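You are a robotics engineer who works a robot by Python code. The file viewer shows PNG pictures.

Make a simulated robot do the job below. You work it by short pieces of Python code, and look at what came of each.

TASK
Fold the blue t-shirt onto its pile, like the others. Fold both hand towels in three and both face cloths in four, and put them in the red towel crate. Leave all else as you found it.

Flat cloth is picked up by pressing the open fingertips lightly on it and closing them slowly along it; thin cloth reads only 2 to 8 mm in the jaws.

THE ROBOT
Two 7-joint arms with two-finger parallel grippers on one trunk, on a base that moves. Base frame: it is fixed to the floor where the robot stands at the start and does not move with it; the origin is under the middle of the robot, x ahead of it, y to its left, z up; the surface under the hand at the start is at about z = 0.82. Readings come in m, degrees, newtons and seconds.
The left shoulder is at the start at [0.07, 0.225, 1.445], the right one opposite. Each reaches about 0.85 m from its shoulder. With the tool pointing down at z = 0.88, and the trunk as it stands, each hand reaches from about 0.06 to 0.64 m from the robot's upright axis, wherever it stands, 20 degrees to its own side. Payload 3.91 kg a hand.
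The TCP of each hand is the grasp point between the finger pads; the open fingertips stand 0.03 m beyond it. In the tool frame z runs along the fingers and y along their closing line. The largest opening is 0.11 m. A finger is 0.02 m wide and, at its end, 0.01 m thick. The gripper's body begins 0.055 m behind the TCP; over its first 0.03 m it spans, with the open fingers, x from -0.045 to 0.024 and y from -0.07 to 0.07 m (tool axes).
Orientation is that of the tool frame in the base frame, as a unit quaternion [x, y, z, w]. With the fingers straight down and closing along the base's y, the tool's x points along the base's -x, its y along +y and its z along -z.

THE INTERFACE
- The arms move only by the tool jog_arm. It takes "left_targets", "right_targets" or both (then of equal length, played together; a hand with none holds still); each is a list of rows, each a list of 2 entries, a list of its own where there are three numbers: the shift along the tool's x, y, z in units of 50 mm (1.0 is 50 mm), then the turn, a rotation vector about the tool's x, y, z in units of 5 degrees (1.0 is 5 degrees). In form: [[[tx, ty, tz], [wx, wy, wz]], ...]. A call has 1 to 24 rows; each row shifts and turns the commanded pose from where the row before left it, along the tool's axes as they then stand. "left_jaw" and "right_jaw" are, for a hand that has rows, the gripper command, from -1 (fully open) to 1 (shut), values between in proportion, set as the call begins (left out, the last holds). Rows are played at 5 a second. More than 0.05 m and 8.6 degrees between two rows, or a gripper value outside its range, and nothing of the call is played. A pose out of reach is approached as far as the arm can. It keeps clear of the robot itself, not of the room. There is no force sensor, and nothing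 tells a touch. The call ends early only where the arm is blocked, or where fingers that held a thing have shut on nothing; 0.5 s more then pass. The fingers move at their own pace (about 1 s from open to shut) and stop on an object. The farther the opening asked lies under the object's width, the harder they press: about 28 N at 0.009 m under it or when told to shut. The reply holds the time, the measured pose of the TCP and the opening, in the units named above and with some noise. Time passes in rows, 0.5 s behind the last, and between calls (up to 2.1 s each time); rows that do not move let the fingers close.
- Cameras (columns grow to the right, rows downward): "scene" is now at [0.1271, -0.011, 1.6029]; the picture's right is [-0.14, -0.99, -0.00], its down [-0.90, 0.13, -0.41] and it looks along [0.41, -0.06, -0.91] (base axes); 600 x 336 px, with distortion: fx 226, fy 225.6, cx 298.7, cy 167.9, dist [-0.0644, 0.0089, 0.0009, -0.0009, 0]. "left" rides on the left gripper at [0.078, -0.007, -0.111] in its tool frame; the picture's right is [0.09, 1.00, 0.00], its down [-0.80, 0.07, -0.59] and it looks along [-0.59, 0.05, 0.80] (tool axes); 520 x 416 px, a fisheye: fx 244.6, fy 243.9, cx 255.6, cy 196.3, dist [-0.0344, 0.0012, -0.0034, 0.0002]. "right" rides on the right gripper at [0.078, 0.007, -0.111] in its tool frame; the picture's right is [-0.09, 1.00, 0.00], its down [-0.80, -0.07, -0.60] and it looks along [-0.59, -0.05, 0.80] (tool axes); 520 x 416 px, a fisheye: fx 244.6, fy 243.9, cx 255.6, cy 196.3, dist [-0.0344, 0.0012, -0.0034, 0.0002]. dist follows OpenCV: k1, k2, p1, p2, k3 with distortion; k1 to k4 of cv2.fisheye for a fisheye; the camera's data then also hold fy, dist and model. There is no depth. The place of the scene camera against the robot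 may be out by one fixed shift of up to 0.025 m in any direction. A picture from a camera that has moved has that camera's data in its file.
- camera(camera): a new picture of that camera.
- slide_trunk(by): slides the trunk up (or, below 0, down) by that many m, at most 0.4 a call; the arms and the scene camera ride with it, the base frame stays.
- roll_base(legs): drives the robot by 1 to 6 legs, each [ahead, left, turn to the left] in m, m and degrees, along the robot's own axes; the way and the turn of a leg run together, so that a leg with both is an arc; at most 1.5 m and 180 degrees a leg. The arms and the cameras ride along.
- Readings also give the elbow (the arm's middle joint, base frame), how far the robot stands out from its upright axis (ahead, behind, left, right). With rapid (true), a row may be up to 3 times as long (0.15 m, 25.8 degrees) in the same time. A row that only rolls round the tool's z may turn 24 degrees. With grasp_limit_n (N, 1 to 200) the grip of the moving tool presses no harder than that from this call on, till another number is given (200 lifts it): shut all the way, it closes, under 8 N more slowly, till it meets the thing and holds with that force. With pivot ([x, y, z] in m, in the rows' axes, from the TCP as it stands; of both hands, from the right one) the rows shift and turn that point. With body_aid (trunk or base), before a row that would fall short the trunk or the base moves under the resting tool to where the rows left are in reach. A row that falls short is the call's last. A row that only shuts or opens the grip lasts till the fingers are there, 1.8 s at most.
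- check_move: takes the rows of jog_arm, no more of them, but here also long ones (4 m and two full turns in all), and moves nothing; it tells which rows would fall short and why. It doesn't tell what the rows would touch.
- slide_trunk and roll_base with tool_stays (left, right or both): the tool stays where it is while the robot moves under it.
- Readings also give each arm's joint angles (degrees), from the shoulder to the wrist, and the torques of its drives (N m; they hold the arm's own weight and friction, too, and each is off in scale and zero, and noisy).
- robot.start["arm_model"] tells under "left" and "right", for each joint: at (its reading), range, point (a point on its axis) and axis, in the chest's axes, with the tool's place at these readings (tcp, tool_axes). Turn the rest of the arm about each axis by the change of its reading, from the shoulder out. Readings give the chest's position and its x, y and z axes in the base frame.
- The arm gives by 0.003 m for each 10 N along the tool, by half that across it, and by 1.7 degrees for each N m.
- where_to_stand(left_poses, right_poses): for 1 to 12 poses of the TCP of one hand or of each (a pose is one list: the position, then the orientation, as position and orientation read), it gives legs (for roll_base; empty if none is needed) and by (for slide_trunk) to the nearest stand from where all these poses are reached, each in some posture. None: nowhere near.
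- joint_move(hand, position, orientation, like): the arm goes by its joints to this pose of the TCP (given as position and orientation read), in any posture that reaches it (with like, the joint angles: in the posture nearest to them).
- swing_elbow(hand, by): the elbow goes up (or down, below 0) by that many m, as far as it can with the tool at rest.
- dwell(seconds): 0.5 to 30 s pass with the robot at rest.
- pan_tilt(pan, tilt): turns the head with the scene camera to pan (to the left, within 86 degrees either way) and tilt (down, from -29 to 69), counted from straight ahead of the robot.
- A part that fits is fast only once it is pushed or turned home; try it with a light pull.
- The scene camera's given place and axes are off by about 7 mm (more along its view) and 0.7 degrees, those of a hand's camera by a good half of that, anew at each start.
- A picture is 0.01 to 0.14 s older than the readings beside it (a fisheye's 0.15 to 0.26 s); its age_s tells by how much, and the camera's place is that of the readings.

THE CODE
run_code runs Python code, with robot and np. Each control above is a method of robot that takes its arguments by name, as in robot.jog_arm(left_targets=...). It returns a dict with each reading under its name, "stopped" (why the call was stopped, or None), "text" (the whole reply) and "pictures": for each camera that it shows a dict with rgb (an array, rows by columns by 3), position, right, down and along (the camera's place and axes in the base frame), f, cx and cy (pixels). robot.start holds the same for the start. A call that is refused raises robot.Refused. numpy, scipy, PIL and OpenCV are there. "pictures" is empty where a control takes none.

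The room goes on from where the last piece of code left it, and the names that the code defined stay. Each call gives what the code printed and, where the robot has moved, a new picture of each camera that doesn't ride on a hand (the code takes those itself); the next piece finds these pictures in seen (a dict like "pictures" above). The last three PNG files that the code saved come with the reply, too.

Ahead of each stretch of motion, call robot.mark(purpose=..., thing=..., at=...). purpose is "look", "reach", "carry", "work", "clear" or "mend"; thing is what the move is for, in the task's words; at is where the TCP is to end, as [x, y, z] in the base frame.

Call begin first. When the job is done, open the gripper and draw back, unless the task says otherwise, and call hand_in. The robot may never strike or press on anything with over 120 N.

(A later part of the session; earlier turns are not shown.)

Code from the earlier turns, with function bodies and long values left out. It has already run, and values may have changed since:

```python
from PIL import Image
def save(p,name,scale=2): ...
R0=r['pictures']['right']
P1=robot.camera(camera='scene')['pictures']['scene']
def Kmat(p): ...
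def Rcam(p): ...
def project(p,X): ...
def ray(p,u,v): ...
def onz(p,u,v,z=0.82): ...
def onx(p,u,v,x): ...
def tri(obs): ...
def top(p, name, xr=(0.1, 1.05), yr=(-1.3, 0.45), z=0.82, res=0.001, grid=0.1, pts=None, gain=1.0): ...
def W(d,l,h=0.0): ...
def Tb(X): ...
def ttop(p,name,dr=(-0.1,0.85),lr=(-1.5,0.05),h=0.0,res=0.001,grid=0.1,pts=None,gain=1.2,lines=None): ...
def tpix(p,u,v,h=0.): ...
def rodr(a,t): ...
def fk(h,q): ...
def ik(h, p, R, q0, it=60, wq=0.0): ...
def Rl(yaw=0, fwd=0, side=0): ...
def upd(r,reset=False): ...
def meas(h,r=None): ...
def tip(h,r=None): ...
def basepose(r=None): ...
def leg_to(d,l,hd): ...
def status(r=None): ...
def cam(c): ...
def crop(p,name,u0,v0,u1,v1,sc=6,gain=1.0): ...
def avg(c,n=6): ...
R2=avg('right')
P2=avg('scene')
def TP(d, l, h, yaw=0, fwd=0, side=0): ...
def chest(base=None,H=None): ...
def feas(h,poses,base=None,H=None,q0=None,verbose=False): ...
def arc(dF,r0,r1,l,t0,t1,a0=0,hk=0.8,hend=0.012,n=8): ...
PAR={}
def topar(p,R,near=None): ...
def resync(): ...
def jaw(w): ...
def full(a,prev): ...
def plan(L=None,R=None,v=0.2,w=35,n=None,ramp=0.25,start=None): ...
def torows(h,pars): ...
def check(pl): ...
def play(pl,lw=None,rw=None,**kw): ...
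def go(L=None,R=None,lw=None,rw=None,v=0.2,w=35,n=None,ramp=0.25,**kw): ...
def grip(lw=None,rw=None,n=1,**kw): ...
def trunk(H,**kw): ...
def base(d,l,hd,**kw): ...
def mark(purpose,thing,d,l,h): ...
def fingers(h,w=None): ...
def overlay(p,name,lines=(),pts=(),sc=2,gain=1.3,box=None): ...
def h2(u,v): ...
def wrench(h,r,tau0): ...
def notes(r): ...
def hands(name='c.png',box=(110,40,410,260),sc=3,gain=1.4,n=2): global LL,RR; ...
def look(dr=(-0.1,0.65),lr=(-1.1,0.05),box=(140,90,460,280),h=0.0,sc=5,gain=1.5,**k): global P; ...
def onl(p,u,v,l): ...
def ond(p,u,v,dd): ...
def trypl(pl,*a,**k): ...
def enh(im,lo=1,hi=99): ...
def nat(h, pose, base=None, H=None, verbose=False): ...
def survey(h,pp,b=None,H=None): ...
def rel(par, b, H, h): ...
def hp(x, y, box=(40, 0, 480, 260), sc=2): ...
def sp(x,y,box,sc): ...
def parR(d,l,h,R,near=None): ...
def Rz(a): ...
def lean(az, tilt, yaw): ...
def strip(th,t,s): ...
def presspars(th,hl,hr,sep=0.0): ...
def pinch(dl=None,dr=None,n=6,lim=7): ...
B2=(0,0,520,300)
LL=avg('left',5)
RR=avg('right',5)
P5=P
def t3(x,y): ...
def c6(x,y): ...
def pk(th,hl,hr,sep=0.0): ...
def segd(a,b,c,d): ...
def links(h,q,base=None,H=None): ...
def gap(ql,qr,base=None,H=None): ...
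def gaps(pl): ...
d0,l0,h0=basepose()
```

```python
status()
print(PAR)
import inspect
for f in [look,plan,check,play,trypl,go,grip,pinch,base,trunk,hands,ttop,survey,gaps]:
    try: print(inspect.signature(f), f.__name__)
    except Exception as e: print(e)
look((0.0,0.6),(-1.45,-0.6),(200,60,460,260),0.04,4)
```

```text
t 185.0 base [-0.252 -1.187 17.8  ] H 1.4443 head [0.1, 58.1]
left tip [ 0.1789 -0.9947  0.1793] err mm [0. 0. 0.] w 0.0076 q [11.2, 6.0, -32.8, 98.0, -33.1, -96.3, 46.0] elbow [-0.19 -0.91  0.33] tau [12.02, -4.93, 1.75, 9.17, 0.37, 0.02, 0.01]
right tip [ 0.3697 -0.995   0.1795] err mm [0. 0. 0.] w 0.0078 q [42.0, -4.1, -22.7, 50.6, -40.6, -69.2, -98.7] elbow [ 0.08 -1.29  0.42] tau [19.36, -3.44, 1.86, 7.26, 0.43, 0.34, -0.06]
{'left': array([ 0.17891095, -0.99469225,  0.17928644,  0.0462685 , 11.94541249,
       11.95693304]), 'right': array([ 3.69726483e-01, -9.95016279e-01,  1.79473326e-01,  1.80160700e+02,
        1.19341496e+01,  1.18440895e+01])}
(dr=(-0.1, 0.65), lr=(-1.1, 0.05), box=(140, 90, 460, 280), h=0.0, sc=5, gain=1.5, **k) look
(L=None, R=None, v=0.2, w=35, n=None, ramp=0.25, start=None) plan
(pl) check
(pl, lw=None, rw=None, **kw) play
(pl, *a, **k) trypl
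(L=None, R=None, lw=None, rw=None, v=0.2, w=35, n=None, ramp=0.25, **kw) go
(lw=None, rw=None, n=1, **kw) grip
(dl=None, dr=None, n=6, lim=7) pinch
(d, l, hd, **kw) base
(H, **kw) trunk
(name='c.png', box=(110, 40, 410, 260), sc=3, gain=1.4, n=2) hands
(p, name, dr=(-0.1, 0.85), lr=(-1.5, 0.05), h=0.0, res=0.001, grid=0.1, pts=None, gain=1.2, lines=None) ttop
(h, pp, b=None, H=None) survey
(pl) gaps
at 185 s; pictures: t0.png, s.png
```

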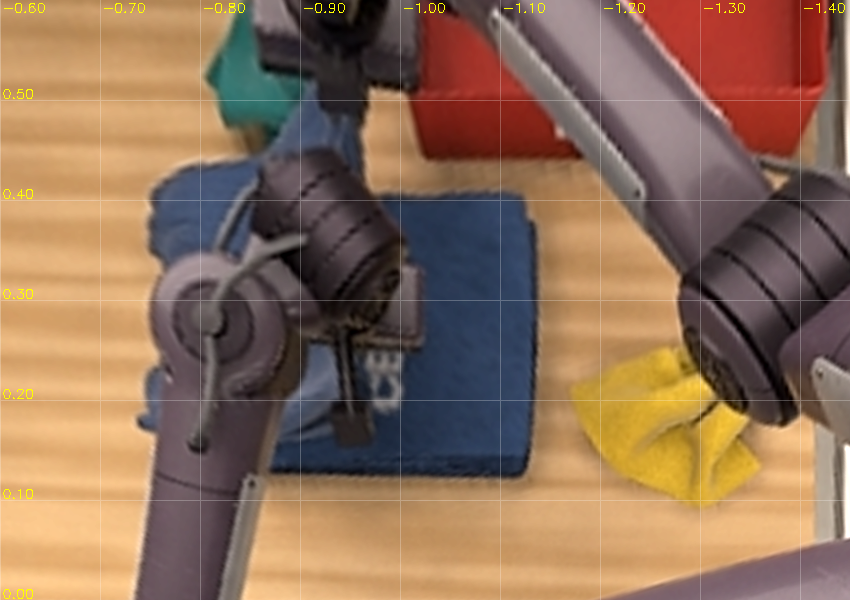

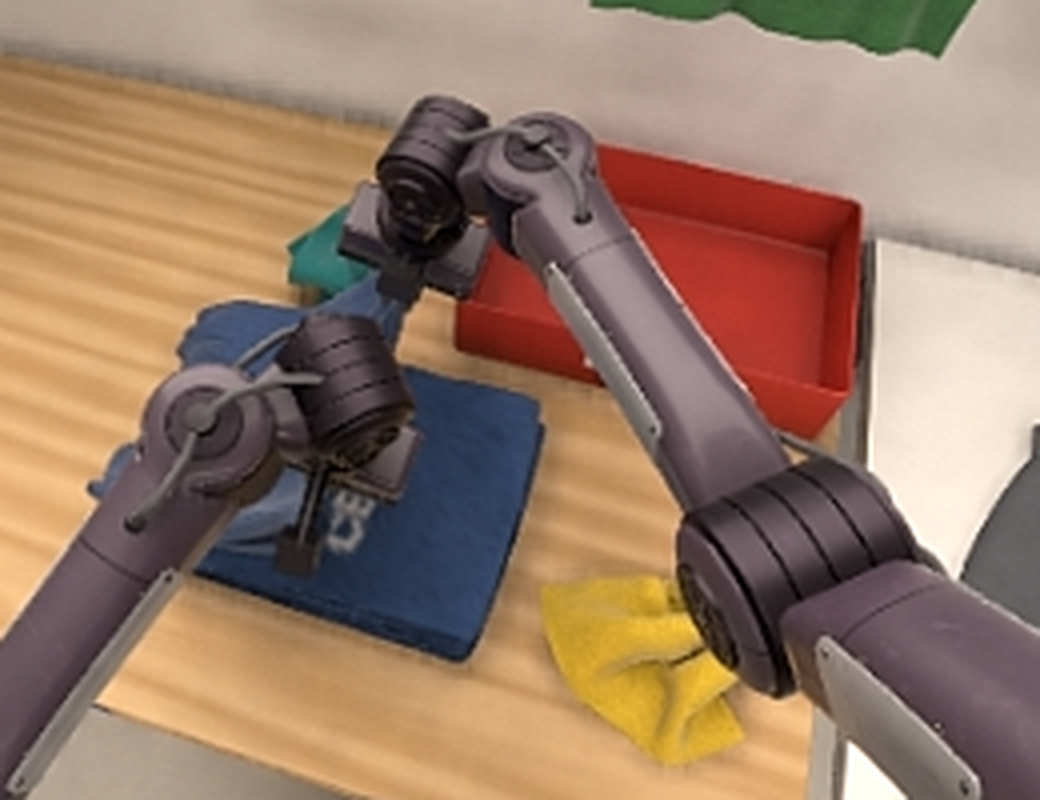

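```python
pl=plan(L=[(0.170,-1.075,0.135,0,12,12)],R=[(0.361,-1.075,0.135,180,12,12)],v=0.12)
print(check(pl)); print(gaps(pl))
b=basepose(); print(b)
for H in (1.444,1.40,1.37):
    print(H)
    print(survey('left',[(0.170,-1.075,0.135,0,12,12),(0.170,-1.097,0.05,0,10,8)],b,H))
    print(survey('right',[(0.361,-1.075,0.135,180,12,12),(0.361,-1.097,0.05,180,12,8)],b,H))
```

```text
check 5 rows: every row is in reach
{'stopped': None, 'text': 'every row is in reach', 'every row is in reach': '', 'pictures': {}}
gap [0.063 0.058 0.054] q [ 17.   5. -50.  88. -27. -91.  57.] [ 32.   5. -20.  60. -45. -66. -99.]
None
(np.float64(-0.25210415975769157), np.float64(-1.1869400754178234), np.float64(17.8))
1.444
(np.float64(-0.25210415975769157), np.float64(-1.1869400754178234), np.float64(17.8)) 1.444 left err [0. 0.] q1 [18.  8.] q3 [-48. -44.] q4 [87. 65.] q5 [-33.  49.] q6 [-91. -69.] q7 [ 61. -20.] elb [[-0.16, -0.91, 0.34], [-0.18, -1.02, 0.34]]
None
(np.float64(-0.25210415975769157), np.float64(-1.1869400754178234), np.float64(17.8)) 1.444 right err [0. 0.] q1 [41. 41.] q3 [-36. -42.] q4 [55. 40.] q5 [-55. -40.] q6 [-53. -46.] q7 [-79. -92.] elb [[0.09, -1.36, 0.41], [0.09, -1.34, 0.41]]
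None
1.4
(np.float64(-0.25210415975769157), np.float64(-1.1869400754178234), np.float64(17.8)) 1.4 left err [0. 0.] q1 [15.  9.] q3 [-43. -45.] q4 [93. 69.] q5 [-34.  68.] q6 [-99. -71.] q7 [ 57. -40.] elb [[-0.17, -0.93, 0.29], [-0.17, -1.03, 0.3]]
None
(np.float64(-0.25210415975769157), np.float64(-1.1869400754178234), np.float64(17.8)) 1.4 right err [0. 0.] q1 [42. 42.] q3 [-31. -42.] q4 [60. 49.] q5 [-65. -50.] q6 [-58. -50.] q7 [-72. -82.] elb [[0.1, -1.36, 0.37], [0.09, -1.36, 0.37]]
None
1.37
(np.float64(-0.25210415975769157), np.float64(-1.1869400754178234), np.float64(17.8)) 1.37 left err [0. 0.] q1 [14. 14.] q3 [-41. -53.] q4 [96. 85.] q5 [-33.  12.] q6 [-103.  -89.] q7 [53. 23.] elb [[-0.17, -0.94, 0.26], [-0.17, -0.94, 0.26]]
None
(np.float64(-0.25210415975769157), np.float64(-1.1869400754178234), np.float64(17.8)) 1.37 right err [0. 0.] q1 [39. 39.] q3 [-17. -33.] q4 [63. 55.] q5 [-69. -54.] q6 [-71. -58.] q7 [-78. -83.] elb [[0.08, -1.33, 0.33], [0.08, -1.36, 0.33]]
None
at 185 s; pictures: scene
```

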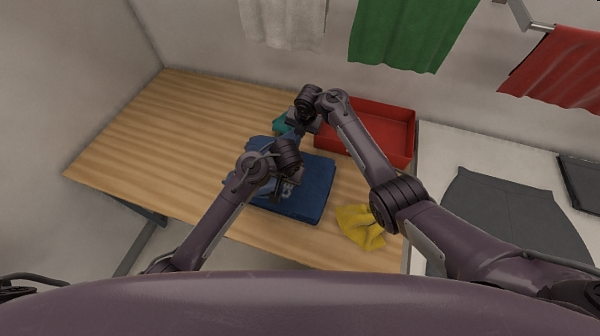

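```python
mark('carry','blue t-shirt',0.17,-1.097,0.075)
pl=plan(L=[(0.168,-1.065,0.135,0,12,12),(0.168,-1.092,0.075,0,11,10)],R=[(0.359,-1.065,0.135,180,12,12),(0.359,-1.092,0.075,180,12,10)],v=0.12)
print(gaps(pl))
trypl(pl)
status()
look((0.0,0.6),(-1.45,-0.6),(200,100,400,260),0.04,5)
hands('c.png',B2,2)
```

```text
gap [0.063 0.059 0.056 0.054] q [ 19.   4. -56.  77. -24. -81.  59.] [  32.    7.  -27.   52.  -36.  -57. -103.]
None
check 8 rows: every row is in reach
t 188.1 base [-0.252 -1.187 17.8  ] H 1.4443 head [0.1, 58.1]
left tip [ 0.1681 -1.0917  0.0753] err mm [0.2 0.3 0.3] w 0.0076 q [19.0, 4.0, -55.8, 77.8, -23.0, -81.8, 58.5] elbow [-0.15 -0.91  0.34] tau [10.92, -7.28, 2.12, 9.05, 0.27, 0.0, 0.02]
right tip [ 0.3591 -1.0911  0.0758] err mm [0.1 0.8 0.8] w 0.0078 q [32.3, 7.3, -28.0, 53.2, -37.8, -57.0, -101.1] elbow [ 0.06 -1.35  0.38] tau [16.01, -0.44, 2.39, 6.8, 0.45, 0.19, 0.02]
at 188 s; pictures: scene, t0.png, s.png
```

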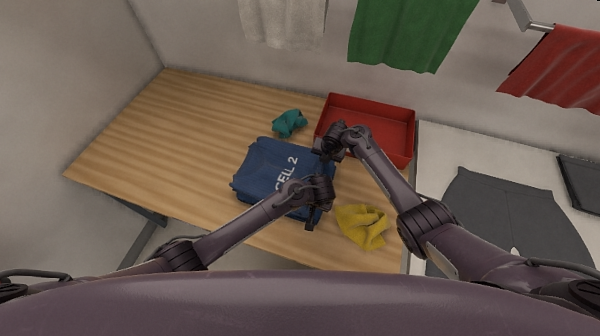

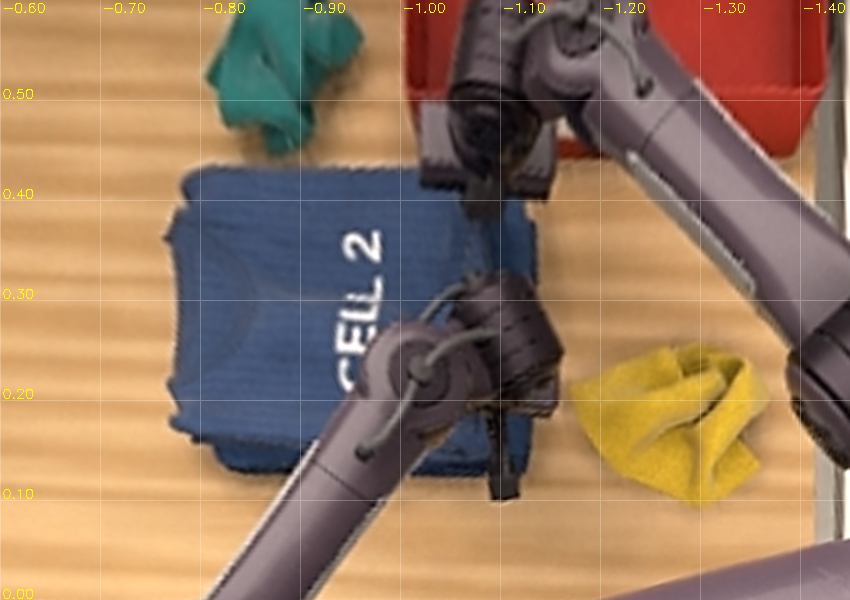

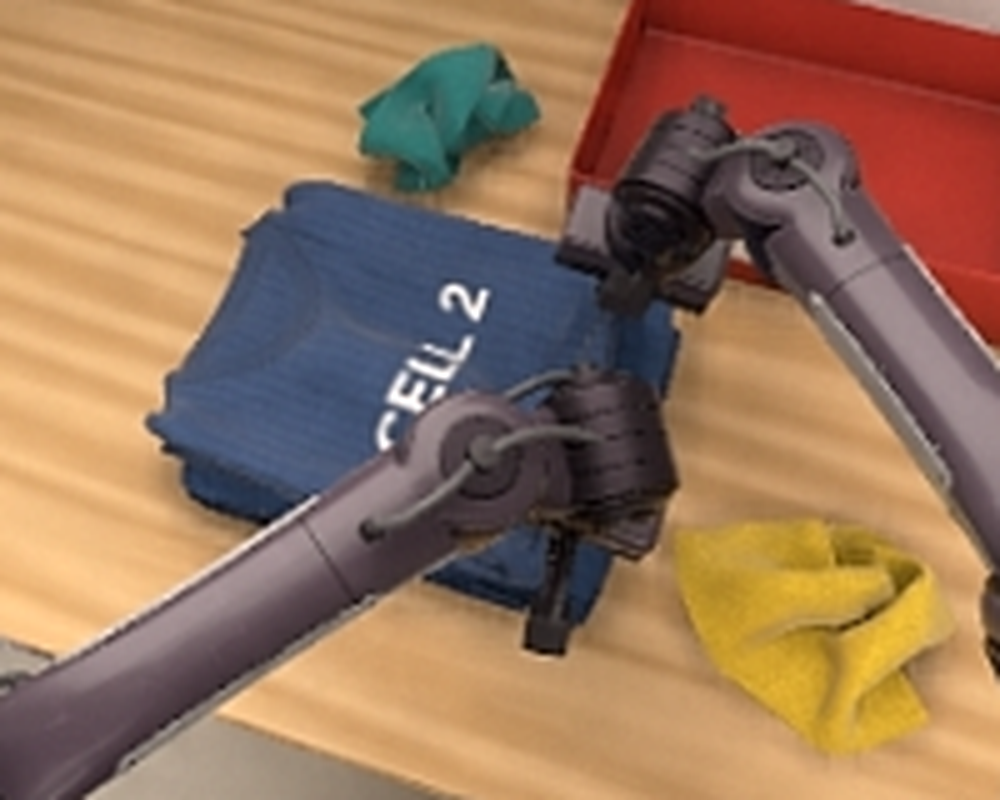

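View /workdir/runs/start0/c.png

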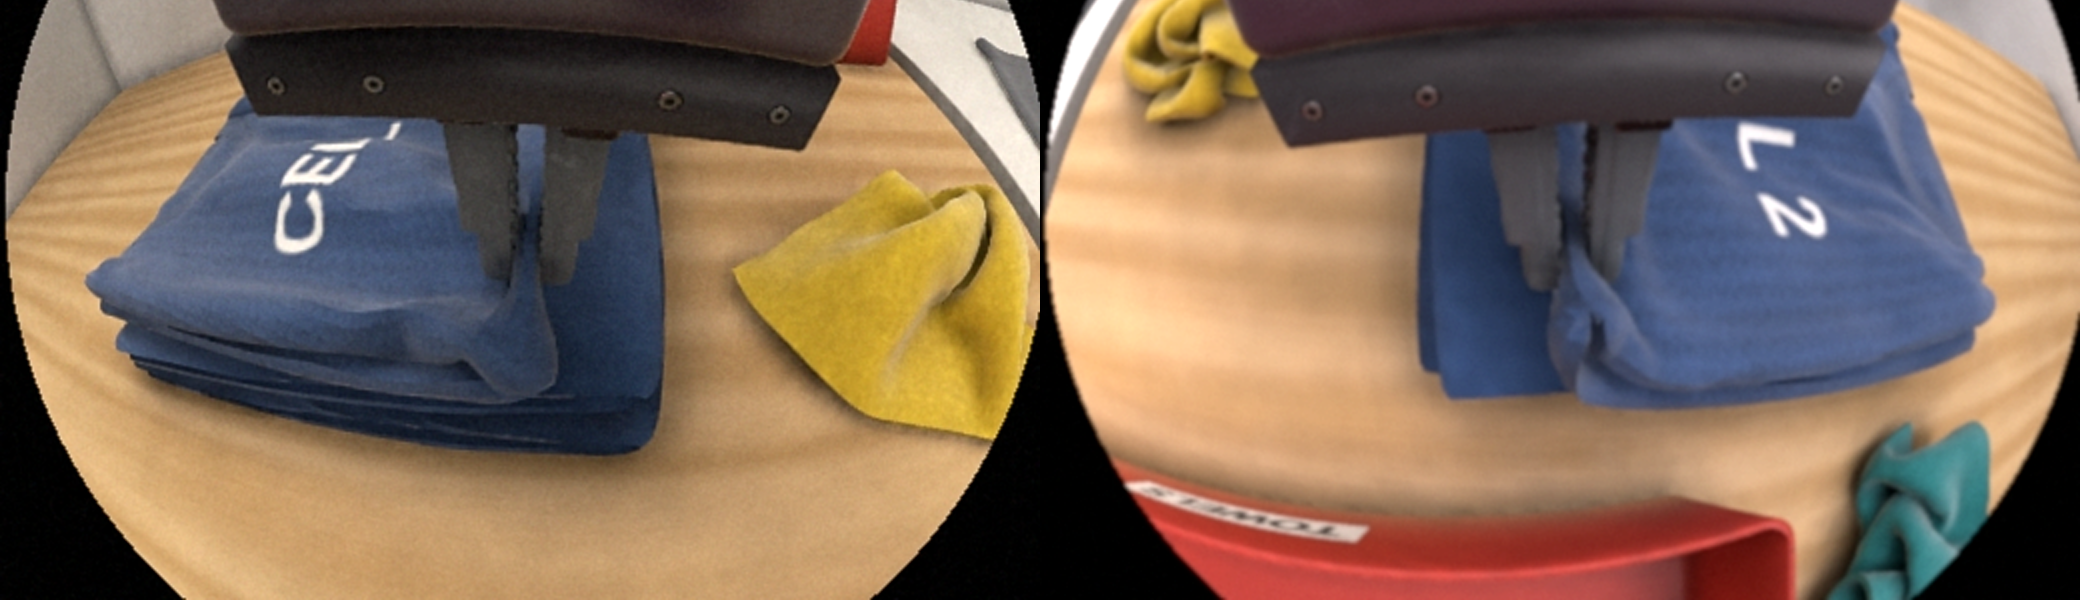

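```python
for sd in (30,24,18):
    pl=plan(L=[(0.165,-1.103,0.055,0,10,sd)],R=[(0.356,-1.103,0.055,180,12,sd)],v=0.08)
    print(sd); check(pl); gaps(pl)
    pl=plan(L=[(0.165,-1.103,0.055,0,10,sd),(0.165,-1.135,0.10,0,10,sd),(0.16,-1.13,0.16,0,10,10)],R=[(0.356,-1.103,0.055,180,12,sd),(0.356,-1.135,0.10,180,12,sd),(0.356,-1.15,0.17,180,12,10)],v=0.1)
    check(pl); gaps(pl)
```

```text
30
check 4 rows: every row is in reach
gap [0.053 0.042] q [ 29.  -7. -75.  56. -15. -90.  64.] [  26.   11.  -18.   51.  -43.  -34. -106.]
check 12 rows: left hand would fall short: row 6 (row 6: the arm would meet the robot's body; short by 0.021 m and 0.0 degrees; another posture of the arm reaches the last pose; with body_aid the robot looks for a place from which the rows are in reach)
gap [0.054 0.043 0.037 0.031 0.047 0.066] q [ 16.  -2. -52.  88. -21. -97.  53.] [ 30.  12. -14.  71. -70. -68. -80.]
24
check 3 rows: every row is in reach
gap [0.052 0.043] q [ 27.  -4. -71.  62. -17. -87.  63.] [  27.   11.  -21.   52.  -40.  -41. -104.]
check 11 rows: every row is in reach
gap [0.054 0.044 0.037 0.04  0.057 0.066] q [ 16.  -2. -52.  88. -22. -97.  54.] [ 29.  11. -12.  71. -69. -69. -82.]
18
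check 3 rows: every row is in reach
gap [0.053 0.047] q [ 24.  -1. -66.  67. -18. -84.  61.] [  29.   10.  -25.   52.  -38.  -46. -104.]
check 10 rows: every row is in reach
gap [0.054 0.046 0.04  0.05  0.061] q [ 16.  -2. -51.  88. -23. -97.  55.] [ 28.  10. -10.  71. -68. -71. -85.]
at 188 s; pictures: scene
```

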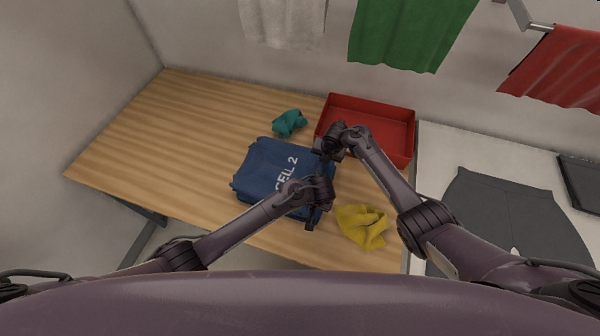

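```python
mark('carry','blue t-shirt',0.165,-1.106,0.052)
pl=plan(L=[(0.165,-1.106,0.052,0,10,22)],R=[(0.356,-1.106,0.052,180,12,22)],v=0.07)
trypl(pl)
status()
hands('c.png',B2,2)
```

```text
check 3 rows: every row is in reach
t 189.2 base [-0.252 -1.187 17.8  ] H 1.4444 head [0.1, 58.1]
left tip [ 0.1658 -1.1062  0.0518] err mm [ 0.6 -0.3 -0.2] w 0.0078 q [26.4, -2.9, -70.1, 63.7, -16.4, -85.5, 62.5] elbow [-0.11 -0.94  0.36] tau [11.68, -10.15, 2.93, 7.9, 0.18, -0.09, 0.01]
right tip [ 0.3554 -1.105   0.0529] err mm [-0.7  0.9  0.9] w 0.0076 q [26.5, 10.2, -21.1, 53.6, -39.4, -43.0, -105.3] elbow [ 0.04 -1.38  0.37] tau [14.92, 0.68, 2.04, 6.1, 0.21, 0.19, -0.04]
at 189 s; pictures: scene
```

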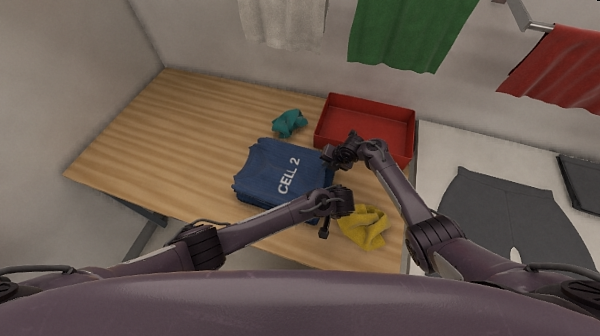

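View /workdir/runs/start0/c.png

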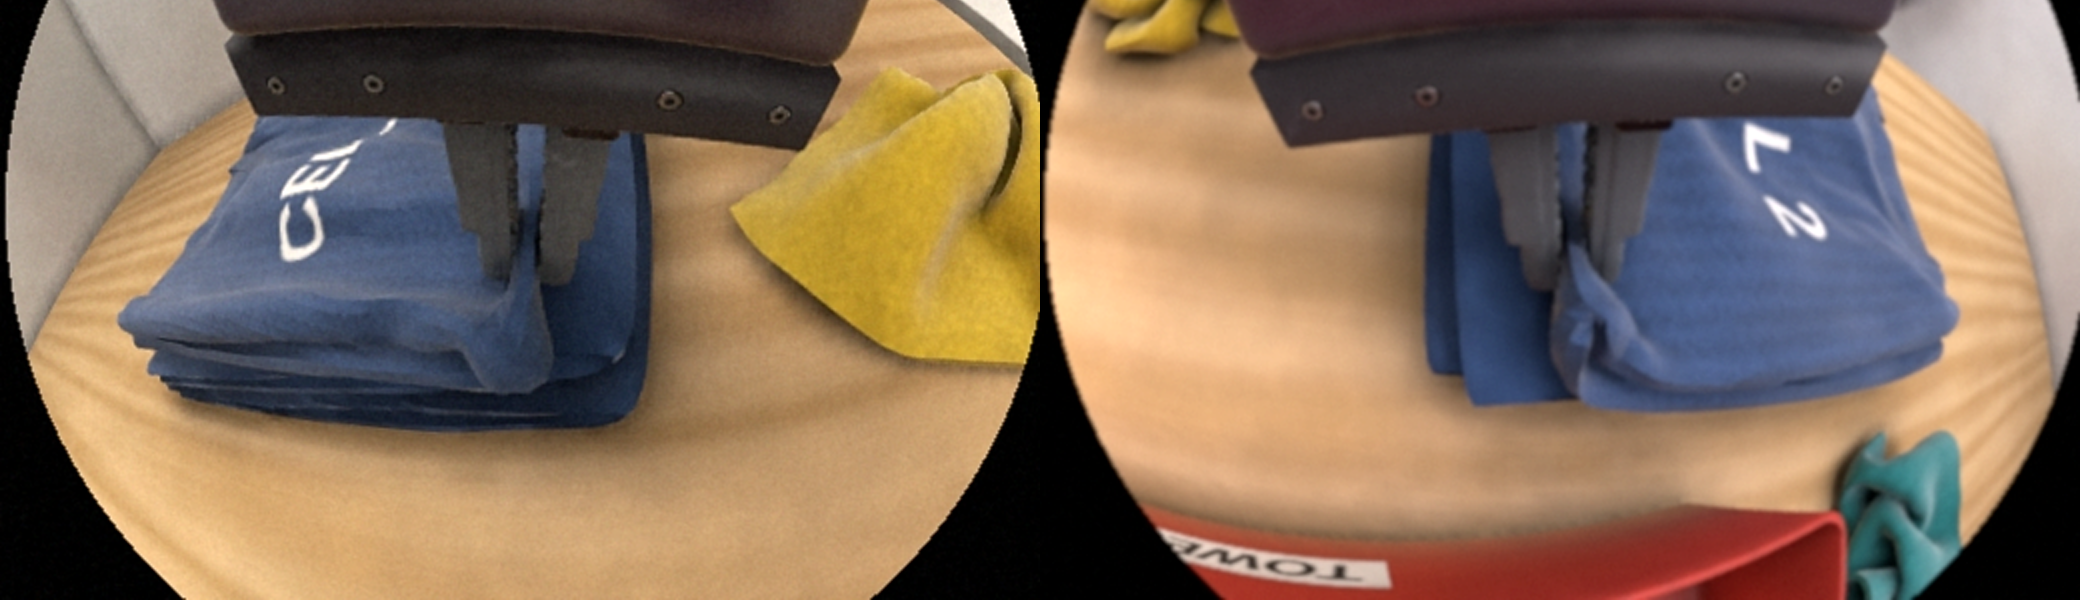

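```python
mark('clear','blue t-shirt',0.15,-1.14,0.17)
grip(0.036,0.036)
pl=plan(L=[(0.165,-1.128,0.085,0,10,20),(0.15,-1.14,0.17,0,14,10)],R=[(0.356,-1.128,0.085,180,12,20),(0.356,-1.20,0.19,180,12,10)],v=0.14)
gaps(pl)
trypl(pl)
status()
look((0.0,0.6),(-1.35,-0.6),(200,110,380,250),0.045,6)
hands('c.png',B2,2)
```

```text
gap [0.041 0.044 0.065 0.087] q [ 16.   1. -57.  93. -21. -96.  58.] [ 26.   8.   2.  76. -82. -77. -83.]
check 8 rows: every row is in reach
t 193.4 base [-0.252 -1.187 17.8  ] H 1.4448 head [0.1, 58.1]
left tip [ 0.1508 -1.1392  0.1697] err mm [ 0.9  0.8 -0.3] w 0.0358 q [16.3, 1.1, -56.7, 93.0, -20.3, -96.6, 57.3] elbow [-0.16 -0.93  0.34] tau [10.7, -9.01, 2.08, 8.91, 0.36, -0.06, 0.05]
right tip [ 0.3556 -1.1993  0.1901] err mm [-0.4  0.5  0.1] w 0.0357 q [26.9, 11.1, -1.3, 75.9, -84.0, -72.9, -77.8] elbow [ 0.04 -1.39  0.37] tau [14.98, 1.59, 1.71, 6.82, 0.44, 0.04, -0.04]
at 193 s; pictures: scene, t0.png, s.png
```

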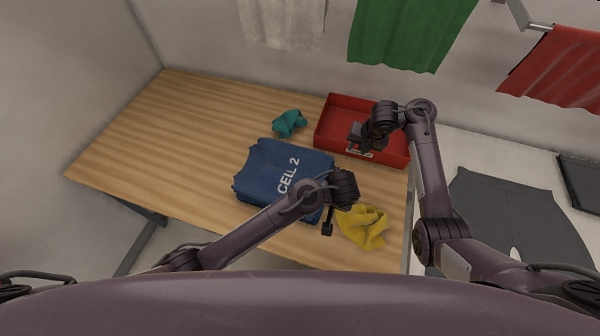

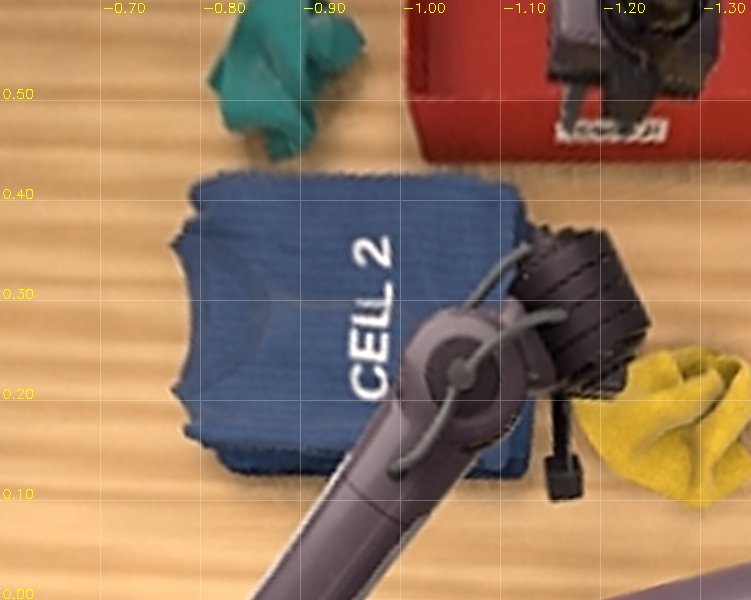

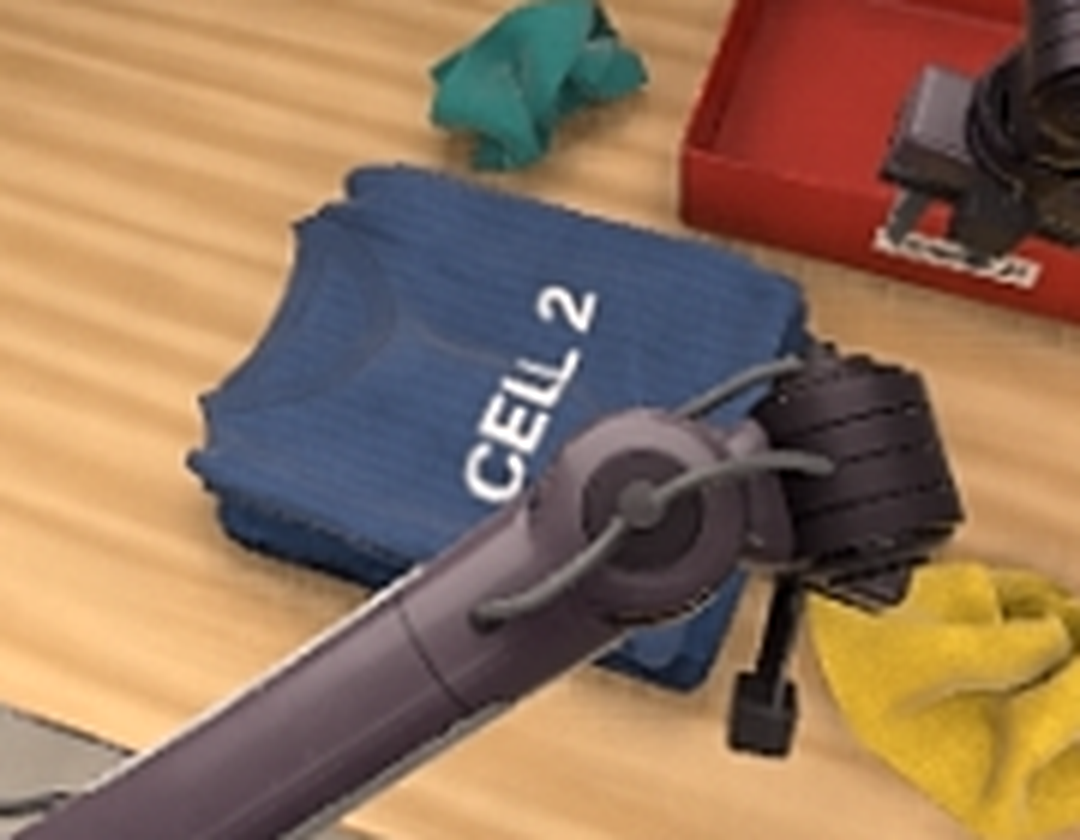

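View /workdir/runs/start0/c.png

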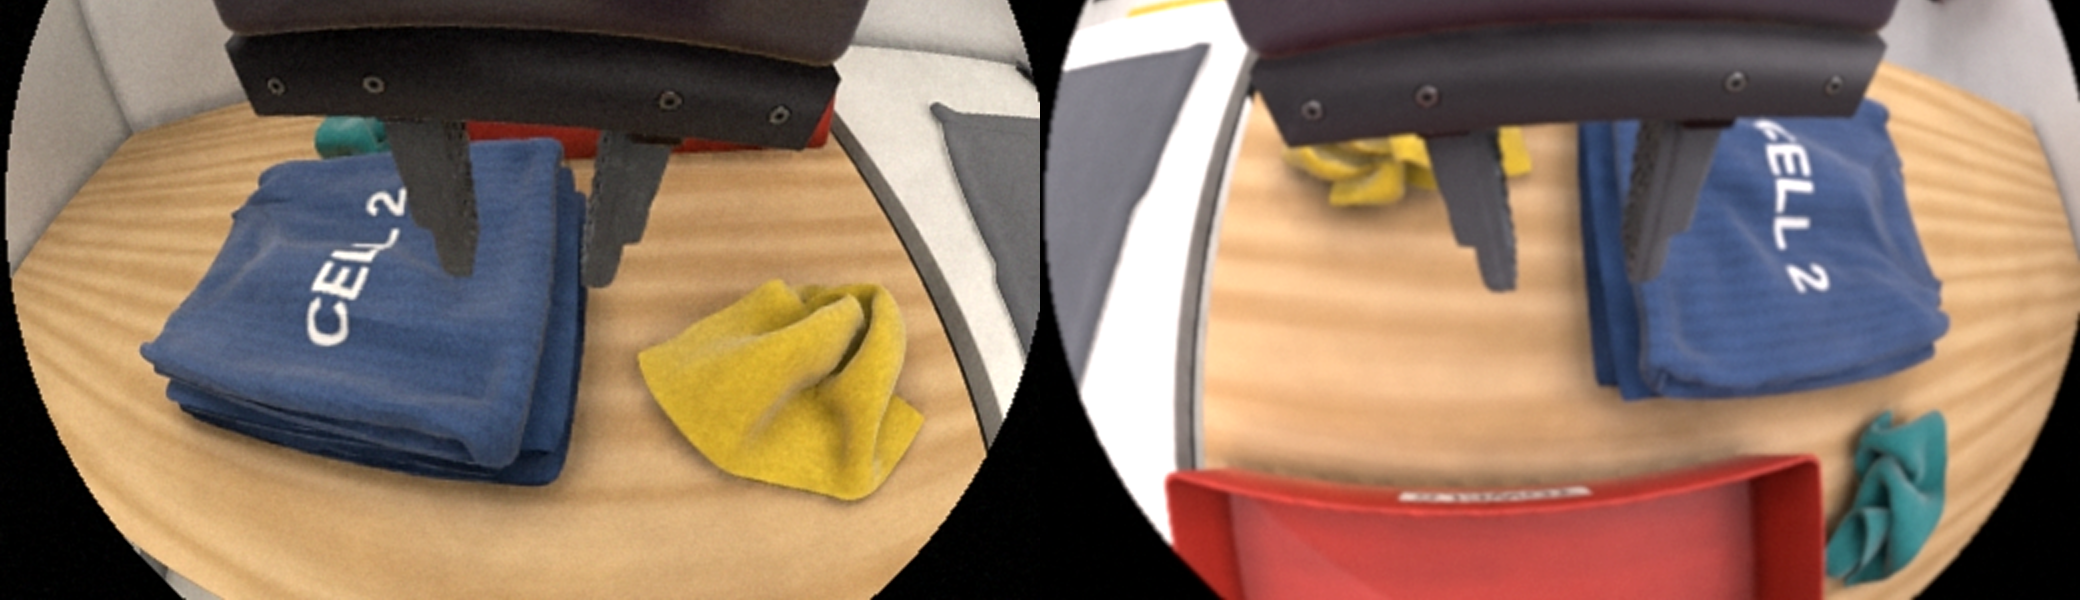

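```python
mark('look','hand towels',0.15,-1.14,0.17)
upd(robot.pan_tilt(pan=-8,tilt=24))
PA=avg('scene',4)
crop(PA,'s.png',(150,20,500,240),4) if False else None
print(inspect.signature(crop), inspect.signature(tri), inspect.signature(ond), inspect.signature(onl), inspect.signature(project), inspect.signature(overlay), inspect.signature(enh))
print(Tb(PA['position']))
```

```text
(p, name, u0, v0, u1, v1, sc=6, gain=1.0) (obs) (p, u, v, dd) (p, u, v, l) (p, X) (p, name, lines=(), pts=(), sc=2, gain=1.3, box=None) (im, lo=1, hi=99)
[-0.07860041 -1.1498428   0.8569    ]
at 195 s; pictures: scene
```

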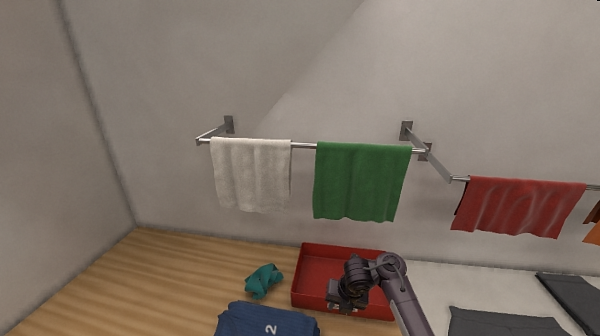

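```python
crop(PA,'s.png',185,105,445,235,sc=6,gain=1.3)
for n in ['P0','P1','P2','P5','L0','R0','L2','R2']:
    p=globals()[n]; print(n, np.round(Tb(p['position']),3), np.round(p['along'],2))
from PIL import Image
ims=[globals()[n]['rgb'] for n in ['P0','P1','P2','P5']]
Image.fromarray(np.vstack([np.hstack(ims[:2]),np.hstack(ims[2:])]).astype(np.uint8)).resize((1800,1008)).save('o.png')
```

```text
P0 [-0.182 -0.355  0.783] [ 0.41 -0.06 -0.91]
P1 [-0.172 -0.427  0.821] [ 0.48 -0.57 -0.67]
P2 [-0.162 -0.467  0.793] [ 0.52 -0.1  -0.85]
P5 [ 0.027 -0.585  0.712] [ 0.52 -0.1  -0.85]
L0 [ 0.074 -0.207  0.303] [ 0.59  0.05 -0.8 ]
R0 [-0.036 -0.511  0.276] [ 0.59 -0.05 -0.8 ]
L2 [ 0.104 -0.382  0.304] [ 0.59 -0.06 -0.81]
R2 [-0.063 -0.659  0.276] [ 0.57 -0.17 -0.81]
at 195 s; pictures: s.png, o.png
```

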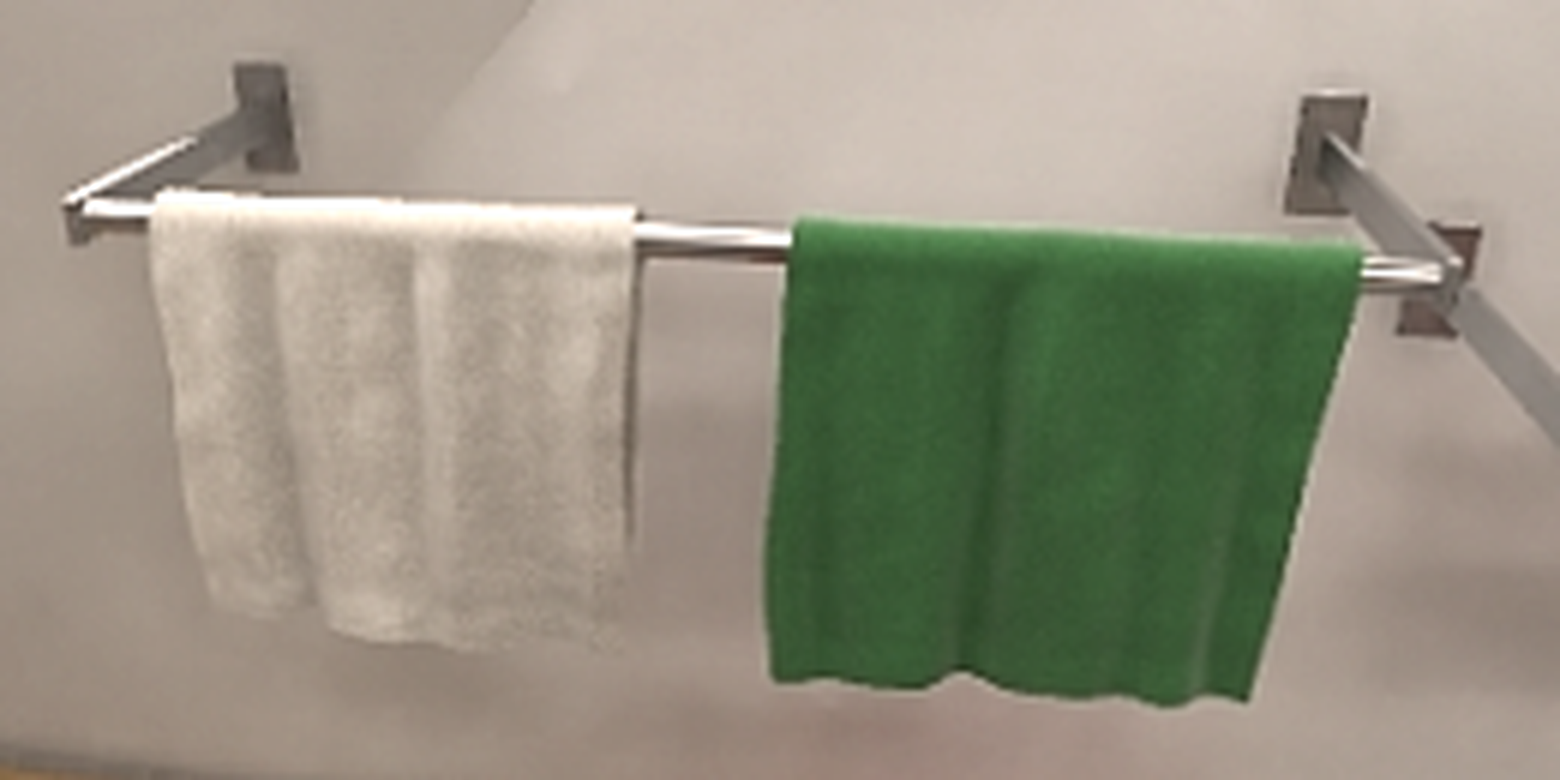

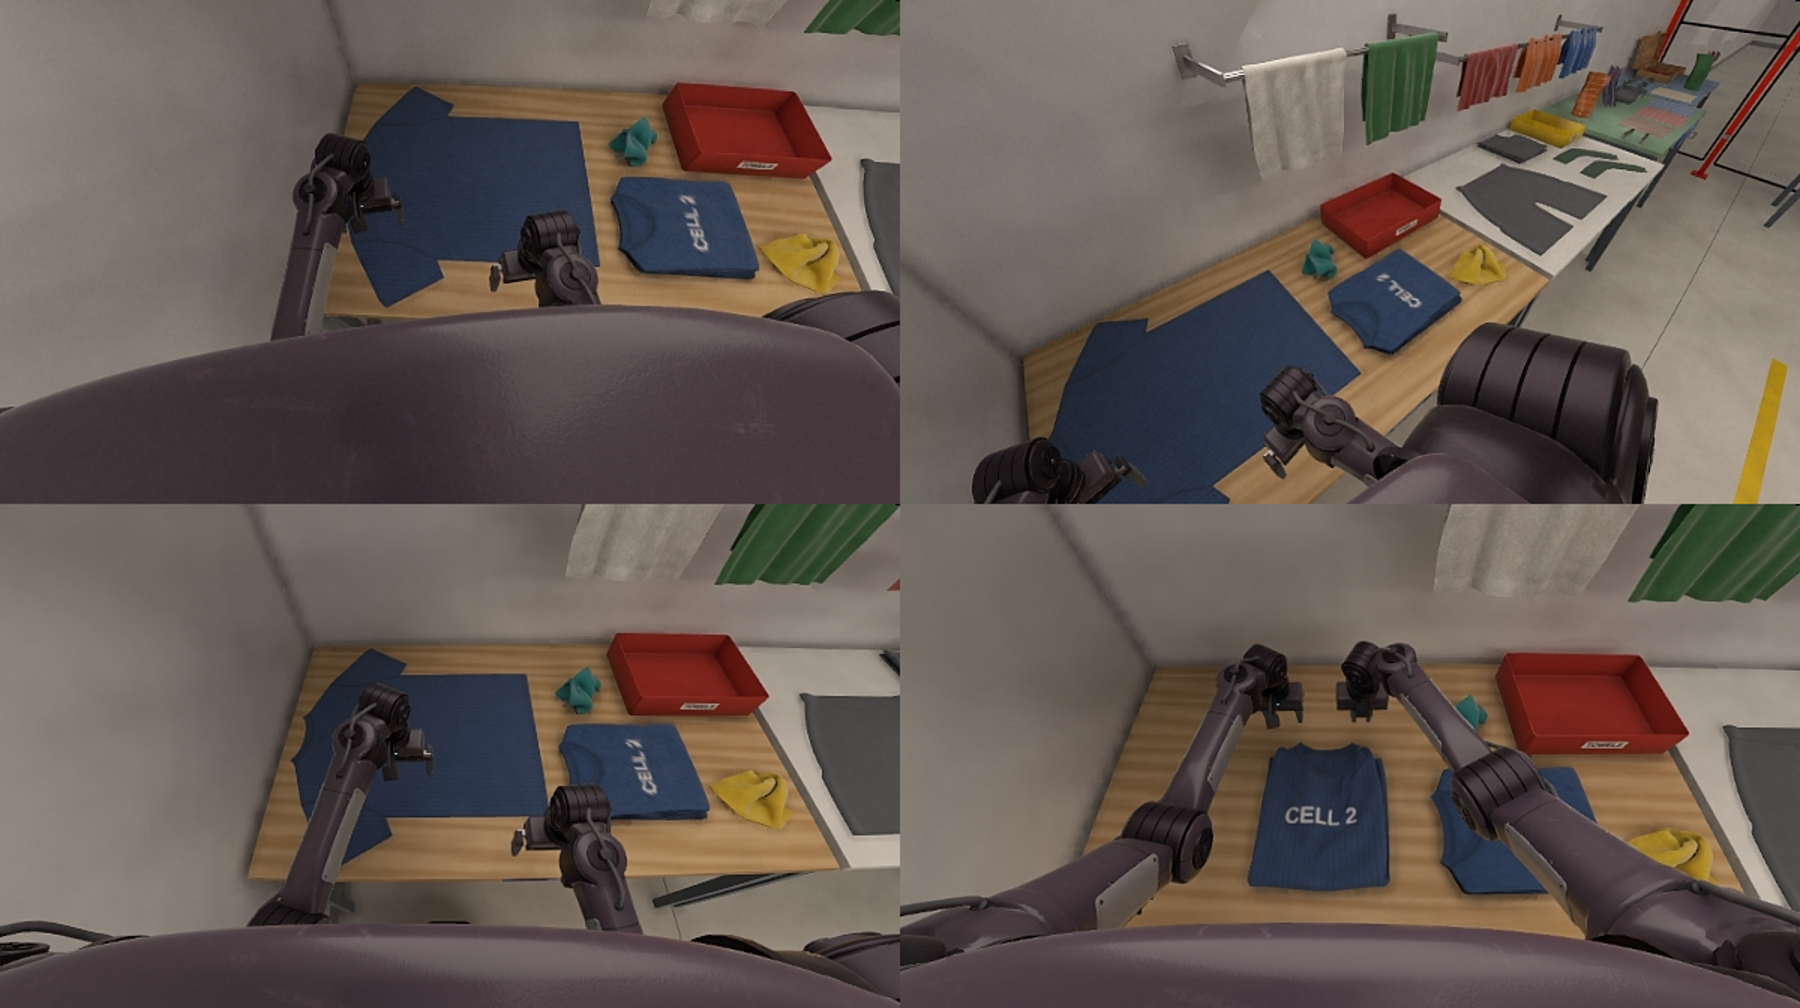

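```python
crop(P1,'s.png',170,0,380,130,sc=7,gain=1.4)
crop(P5,'s2.png',340,0,600,90,sc=6,gain=1.4)
```

```text
at 195 s; pictures: s.png, s2.png
```

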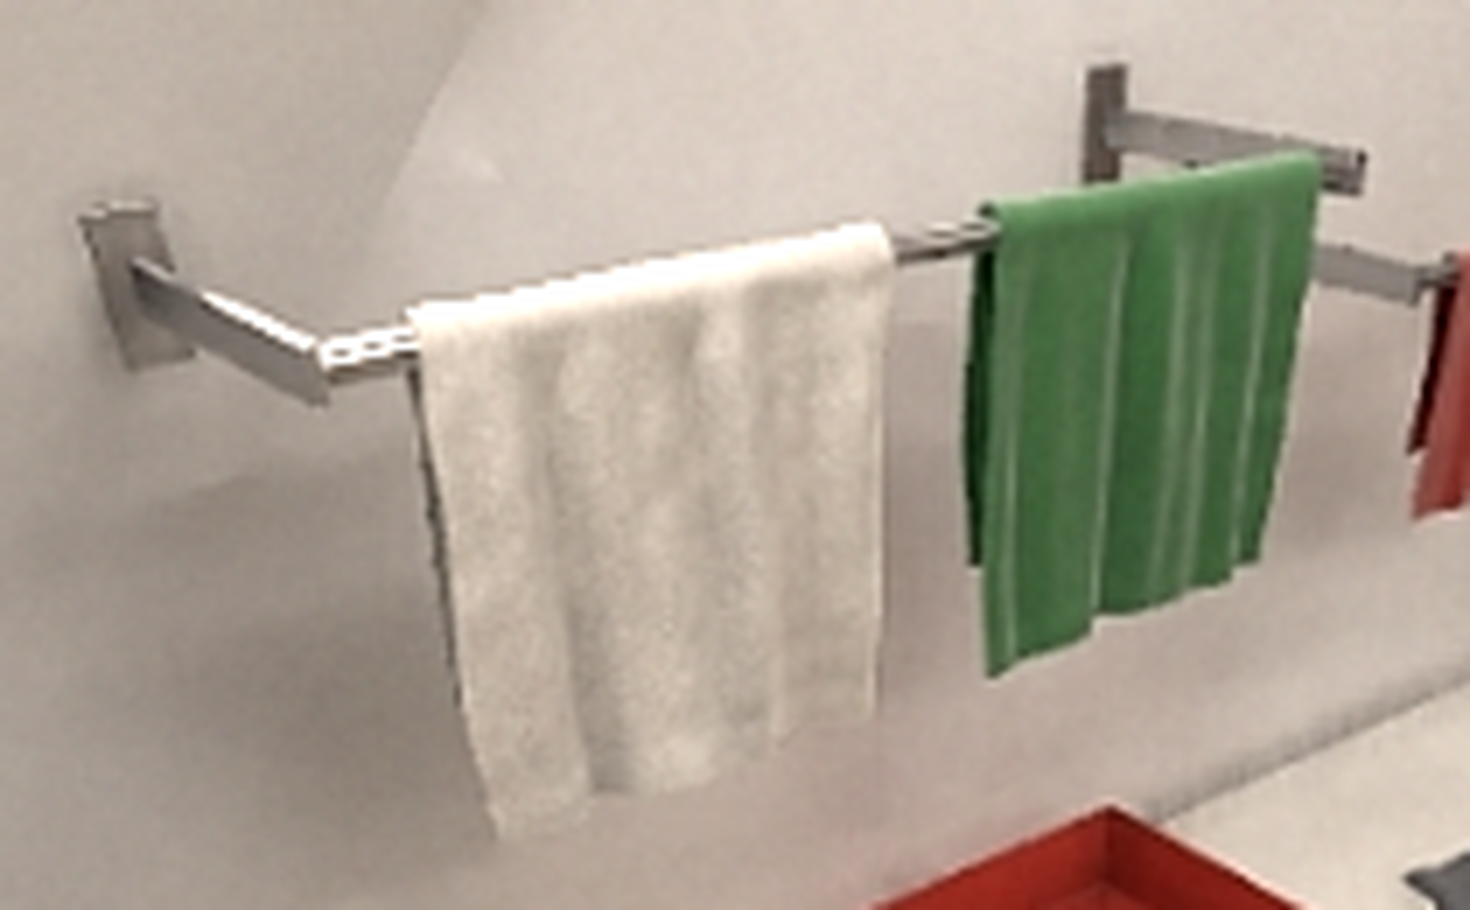

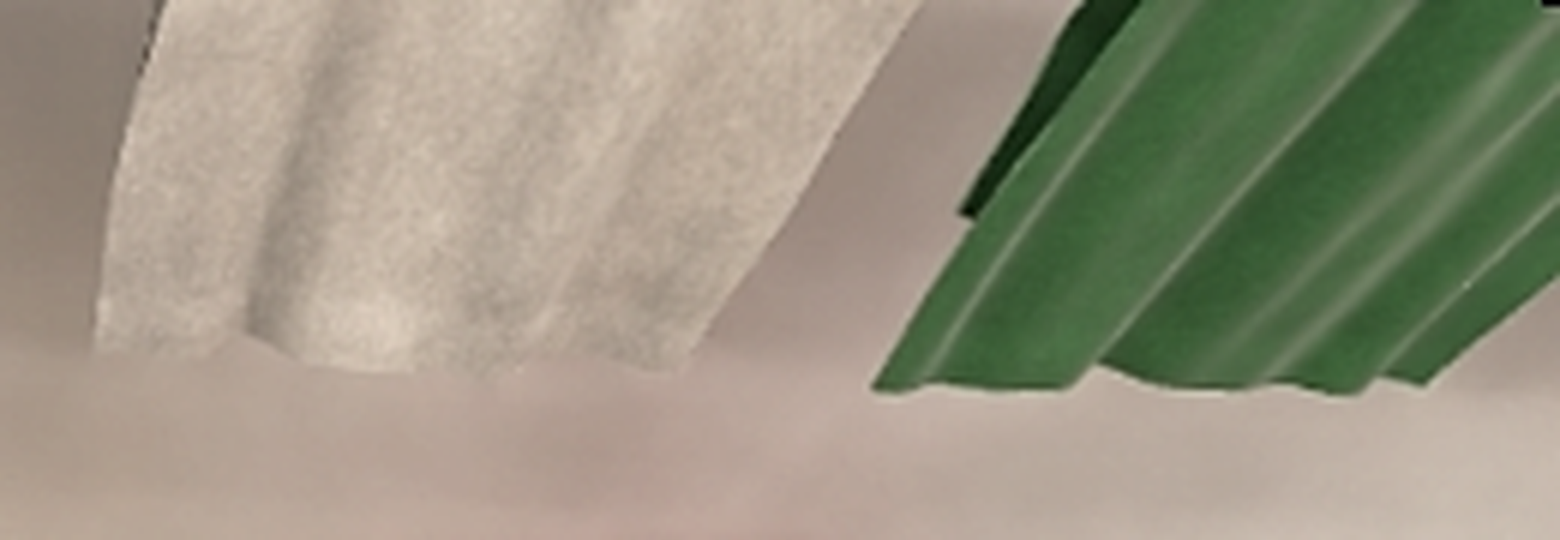

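```python
def A(x,y): return (PA,185+(x+.5)/6-.5,105+(y+.5)/6-.5)
def B(x,y): return (P1,170+(x+.5)/7-.5,(y+.5)/7-.5)
def C(x,y): return (P5,340+(x+.5)/6-.5,(y+.5)/6-.5)
pts={'railL':[A(85,215),B(330,365)],
'wTL':[A(155,213),B(413,345)],'wTR':[A(637,238),B(890,252)],
'gTL':[A(792,245),B(992,235)],'gTR':[A(1360,272),B(1318,175)],
'wBL':[A(215,608),B(497,840),C(97,355)],'wBR':[A(625,655),B(875,715),C(683,373)],
'gBL':[A(772,684),B(990,680),C(872,390)],'gBR':[A(1250,703),B(1260,563),C(1425,387)],
'gbackL':[B(970,565),C(960,212)],
'plateTL':[A(235,63),B(80,218)],'plateR':[A(1300,95),B(1088,68)]}
for k,v in pts.items(): print(k,tri(v))
```

```text
railL (array([ 0.79806014, -0.49457168,  1.45311136]), [array([0.1, 0.8]), array([-0.3, -0.9])])
wTL (array([ 0.79310999, -0.53582713,  1.4544789 ]), [array([0.1, 1. ]), array([-0.4, -1.1])])
wTR (array([ 0.73395196, -0.801951  ,  1.45763796]), [array([0. , 0.7]), array([-0.1, -0.6])])
gTL (array([ 0.72552611, -0.88031038,  1.45598054]), [array([0. , 0.7]), array([-0.1, -0.6])])
gTR (array([ 0.66497828, -1.14531345,  1.46251673]), [array([0. , 0.6]), array([-0.1, -0.4])])
wBL (array([ 0.79473026, -0.53041952,  1.19437845]), [array([-0.2,  0.9]), array([-0.8,  0.2]), array([ 1.3, -1.3])])
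wBR (array([ 0.74292153, -0.79055365,  1.1918351 ]), [array([-0. ,  1.1]), array([-0.9, -0.5]), array([ 1.1, -0.2])])
gBL (array([ 0.71799253, -0.87660014,  1.19110004]), [array([0. , 0.4]), array([-1. , -0.2]), array([1.7, 0.4])])
gBR (array([ 0.66839896, -1.13863673,  1.20745689]), [array([0.2, 0.7]), array([-0.9, -0.1]), array([ 1.8, -0. ])])
gbackL (array([ 0.75751372, -0.90569777,  1.2496598 ]), [array([-0.7, -0.1]), array([1.2, 0.6])])
plateTL (array([ 1.04123783, -0.51476567,  1.48729351]), [array([0.1, 1.1]), array([-0.5, -1.4])])
plateR (array([ 0.89324007, -1.21211807,  1.49789481]), [array([0. , 0.3]), array([-0. , -0.2])])
at 195 s; pictures: none, as the robot has not moved
```

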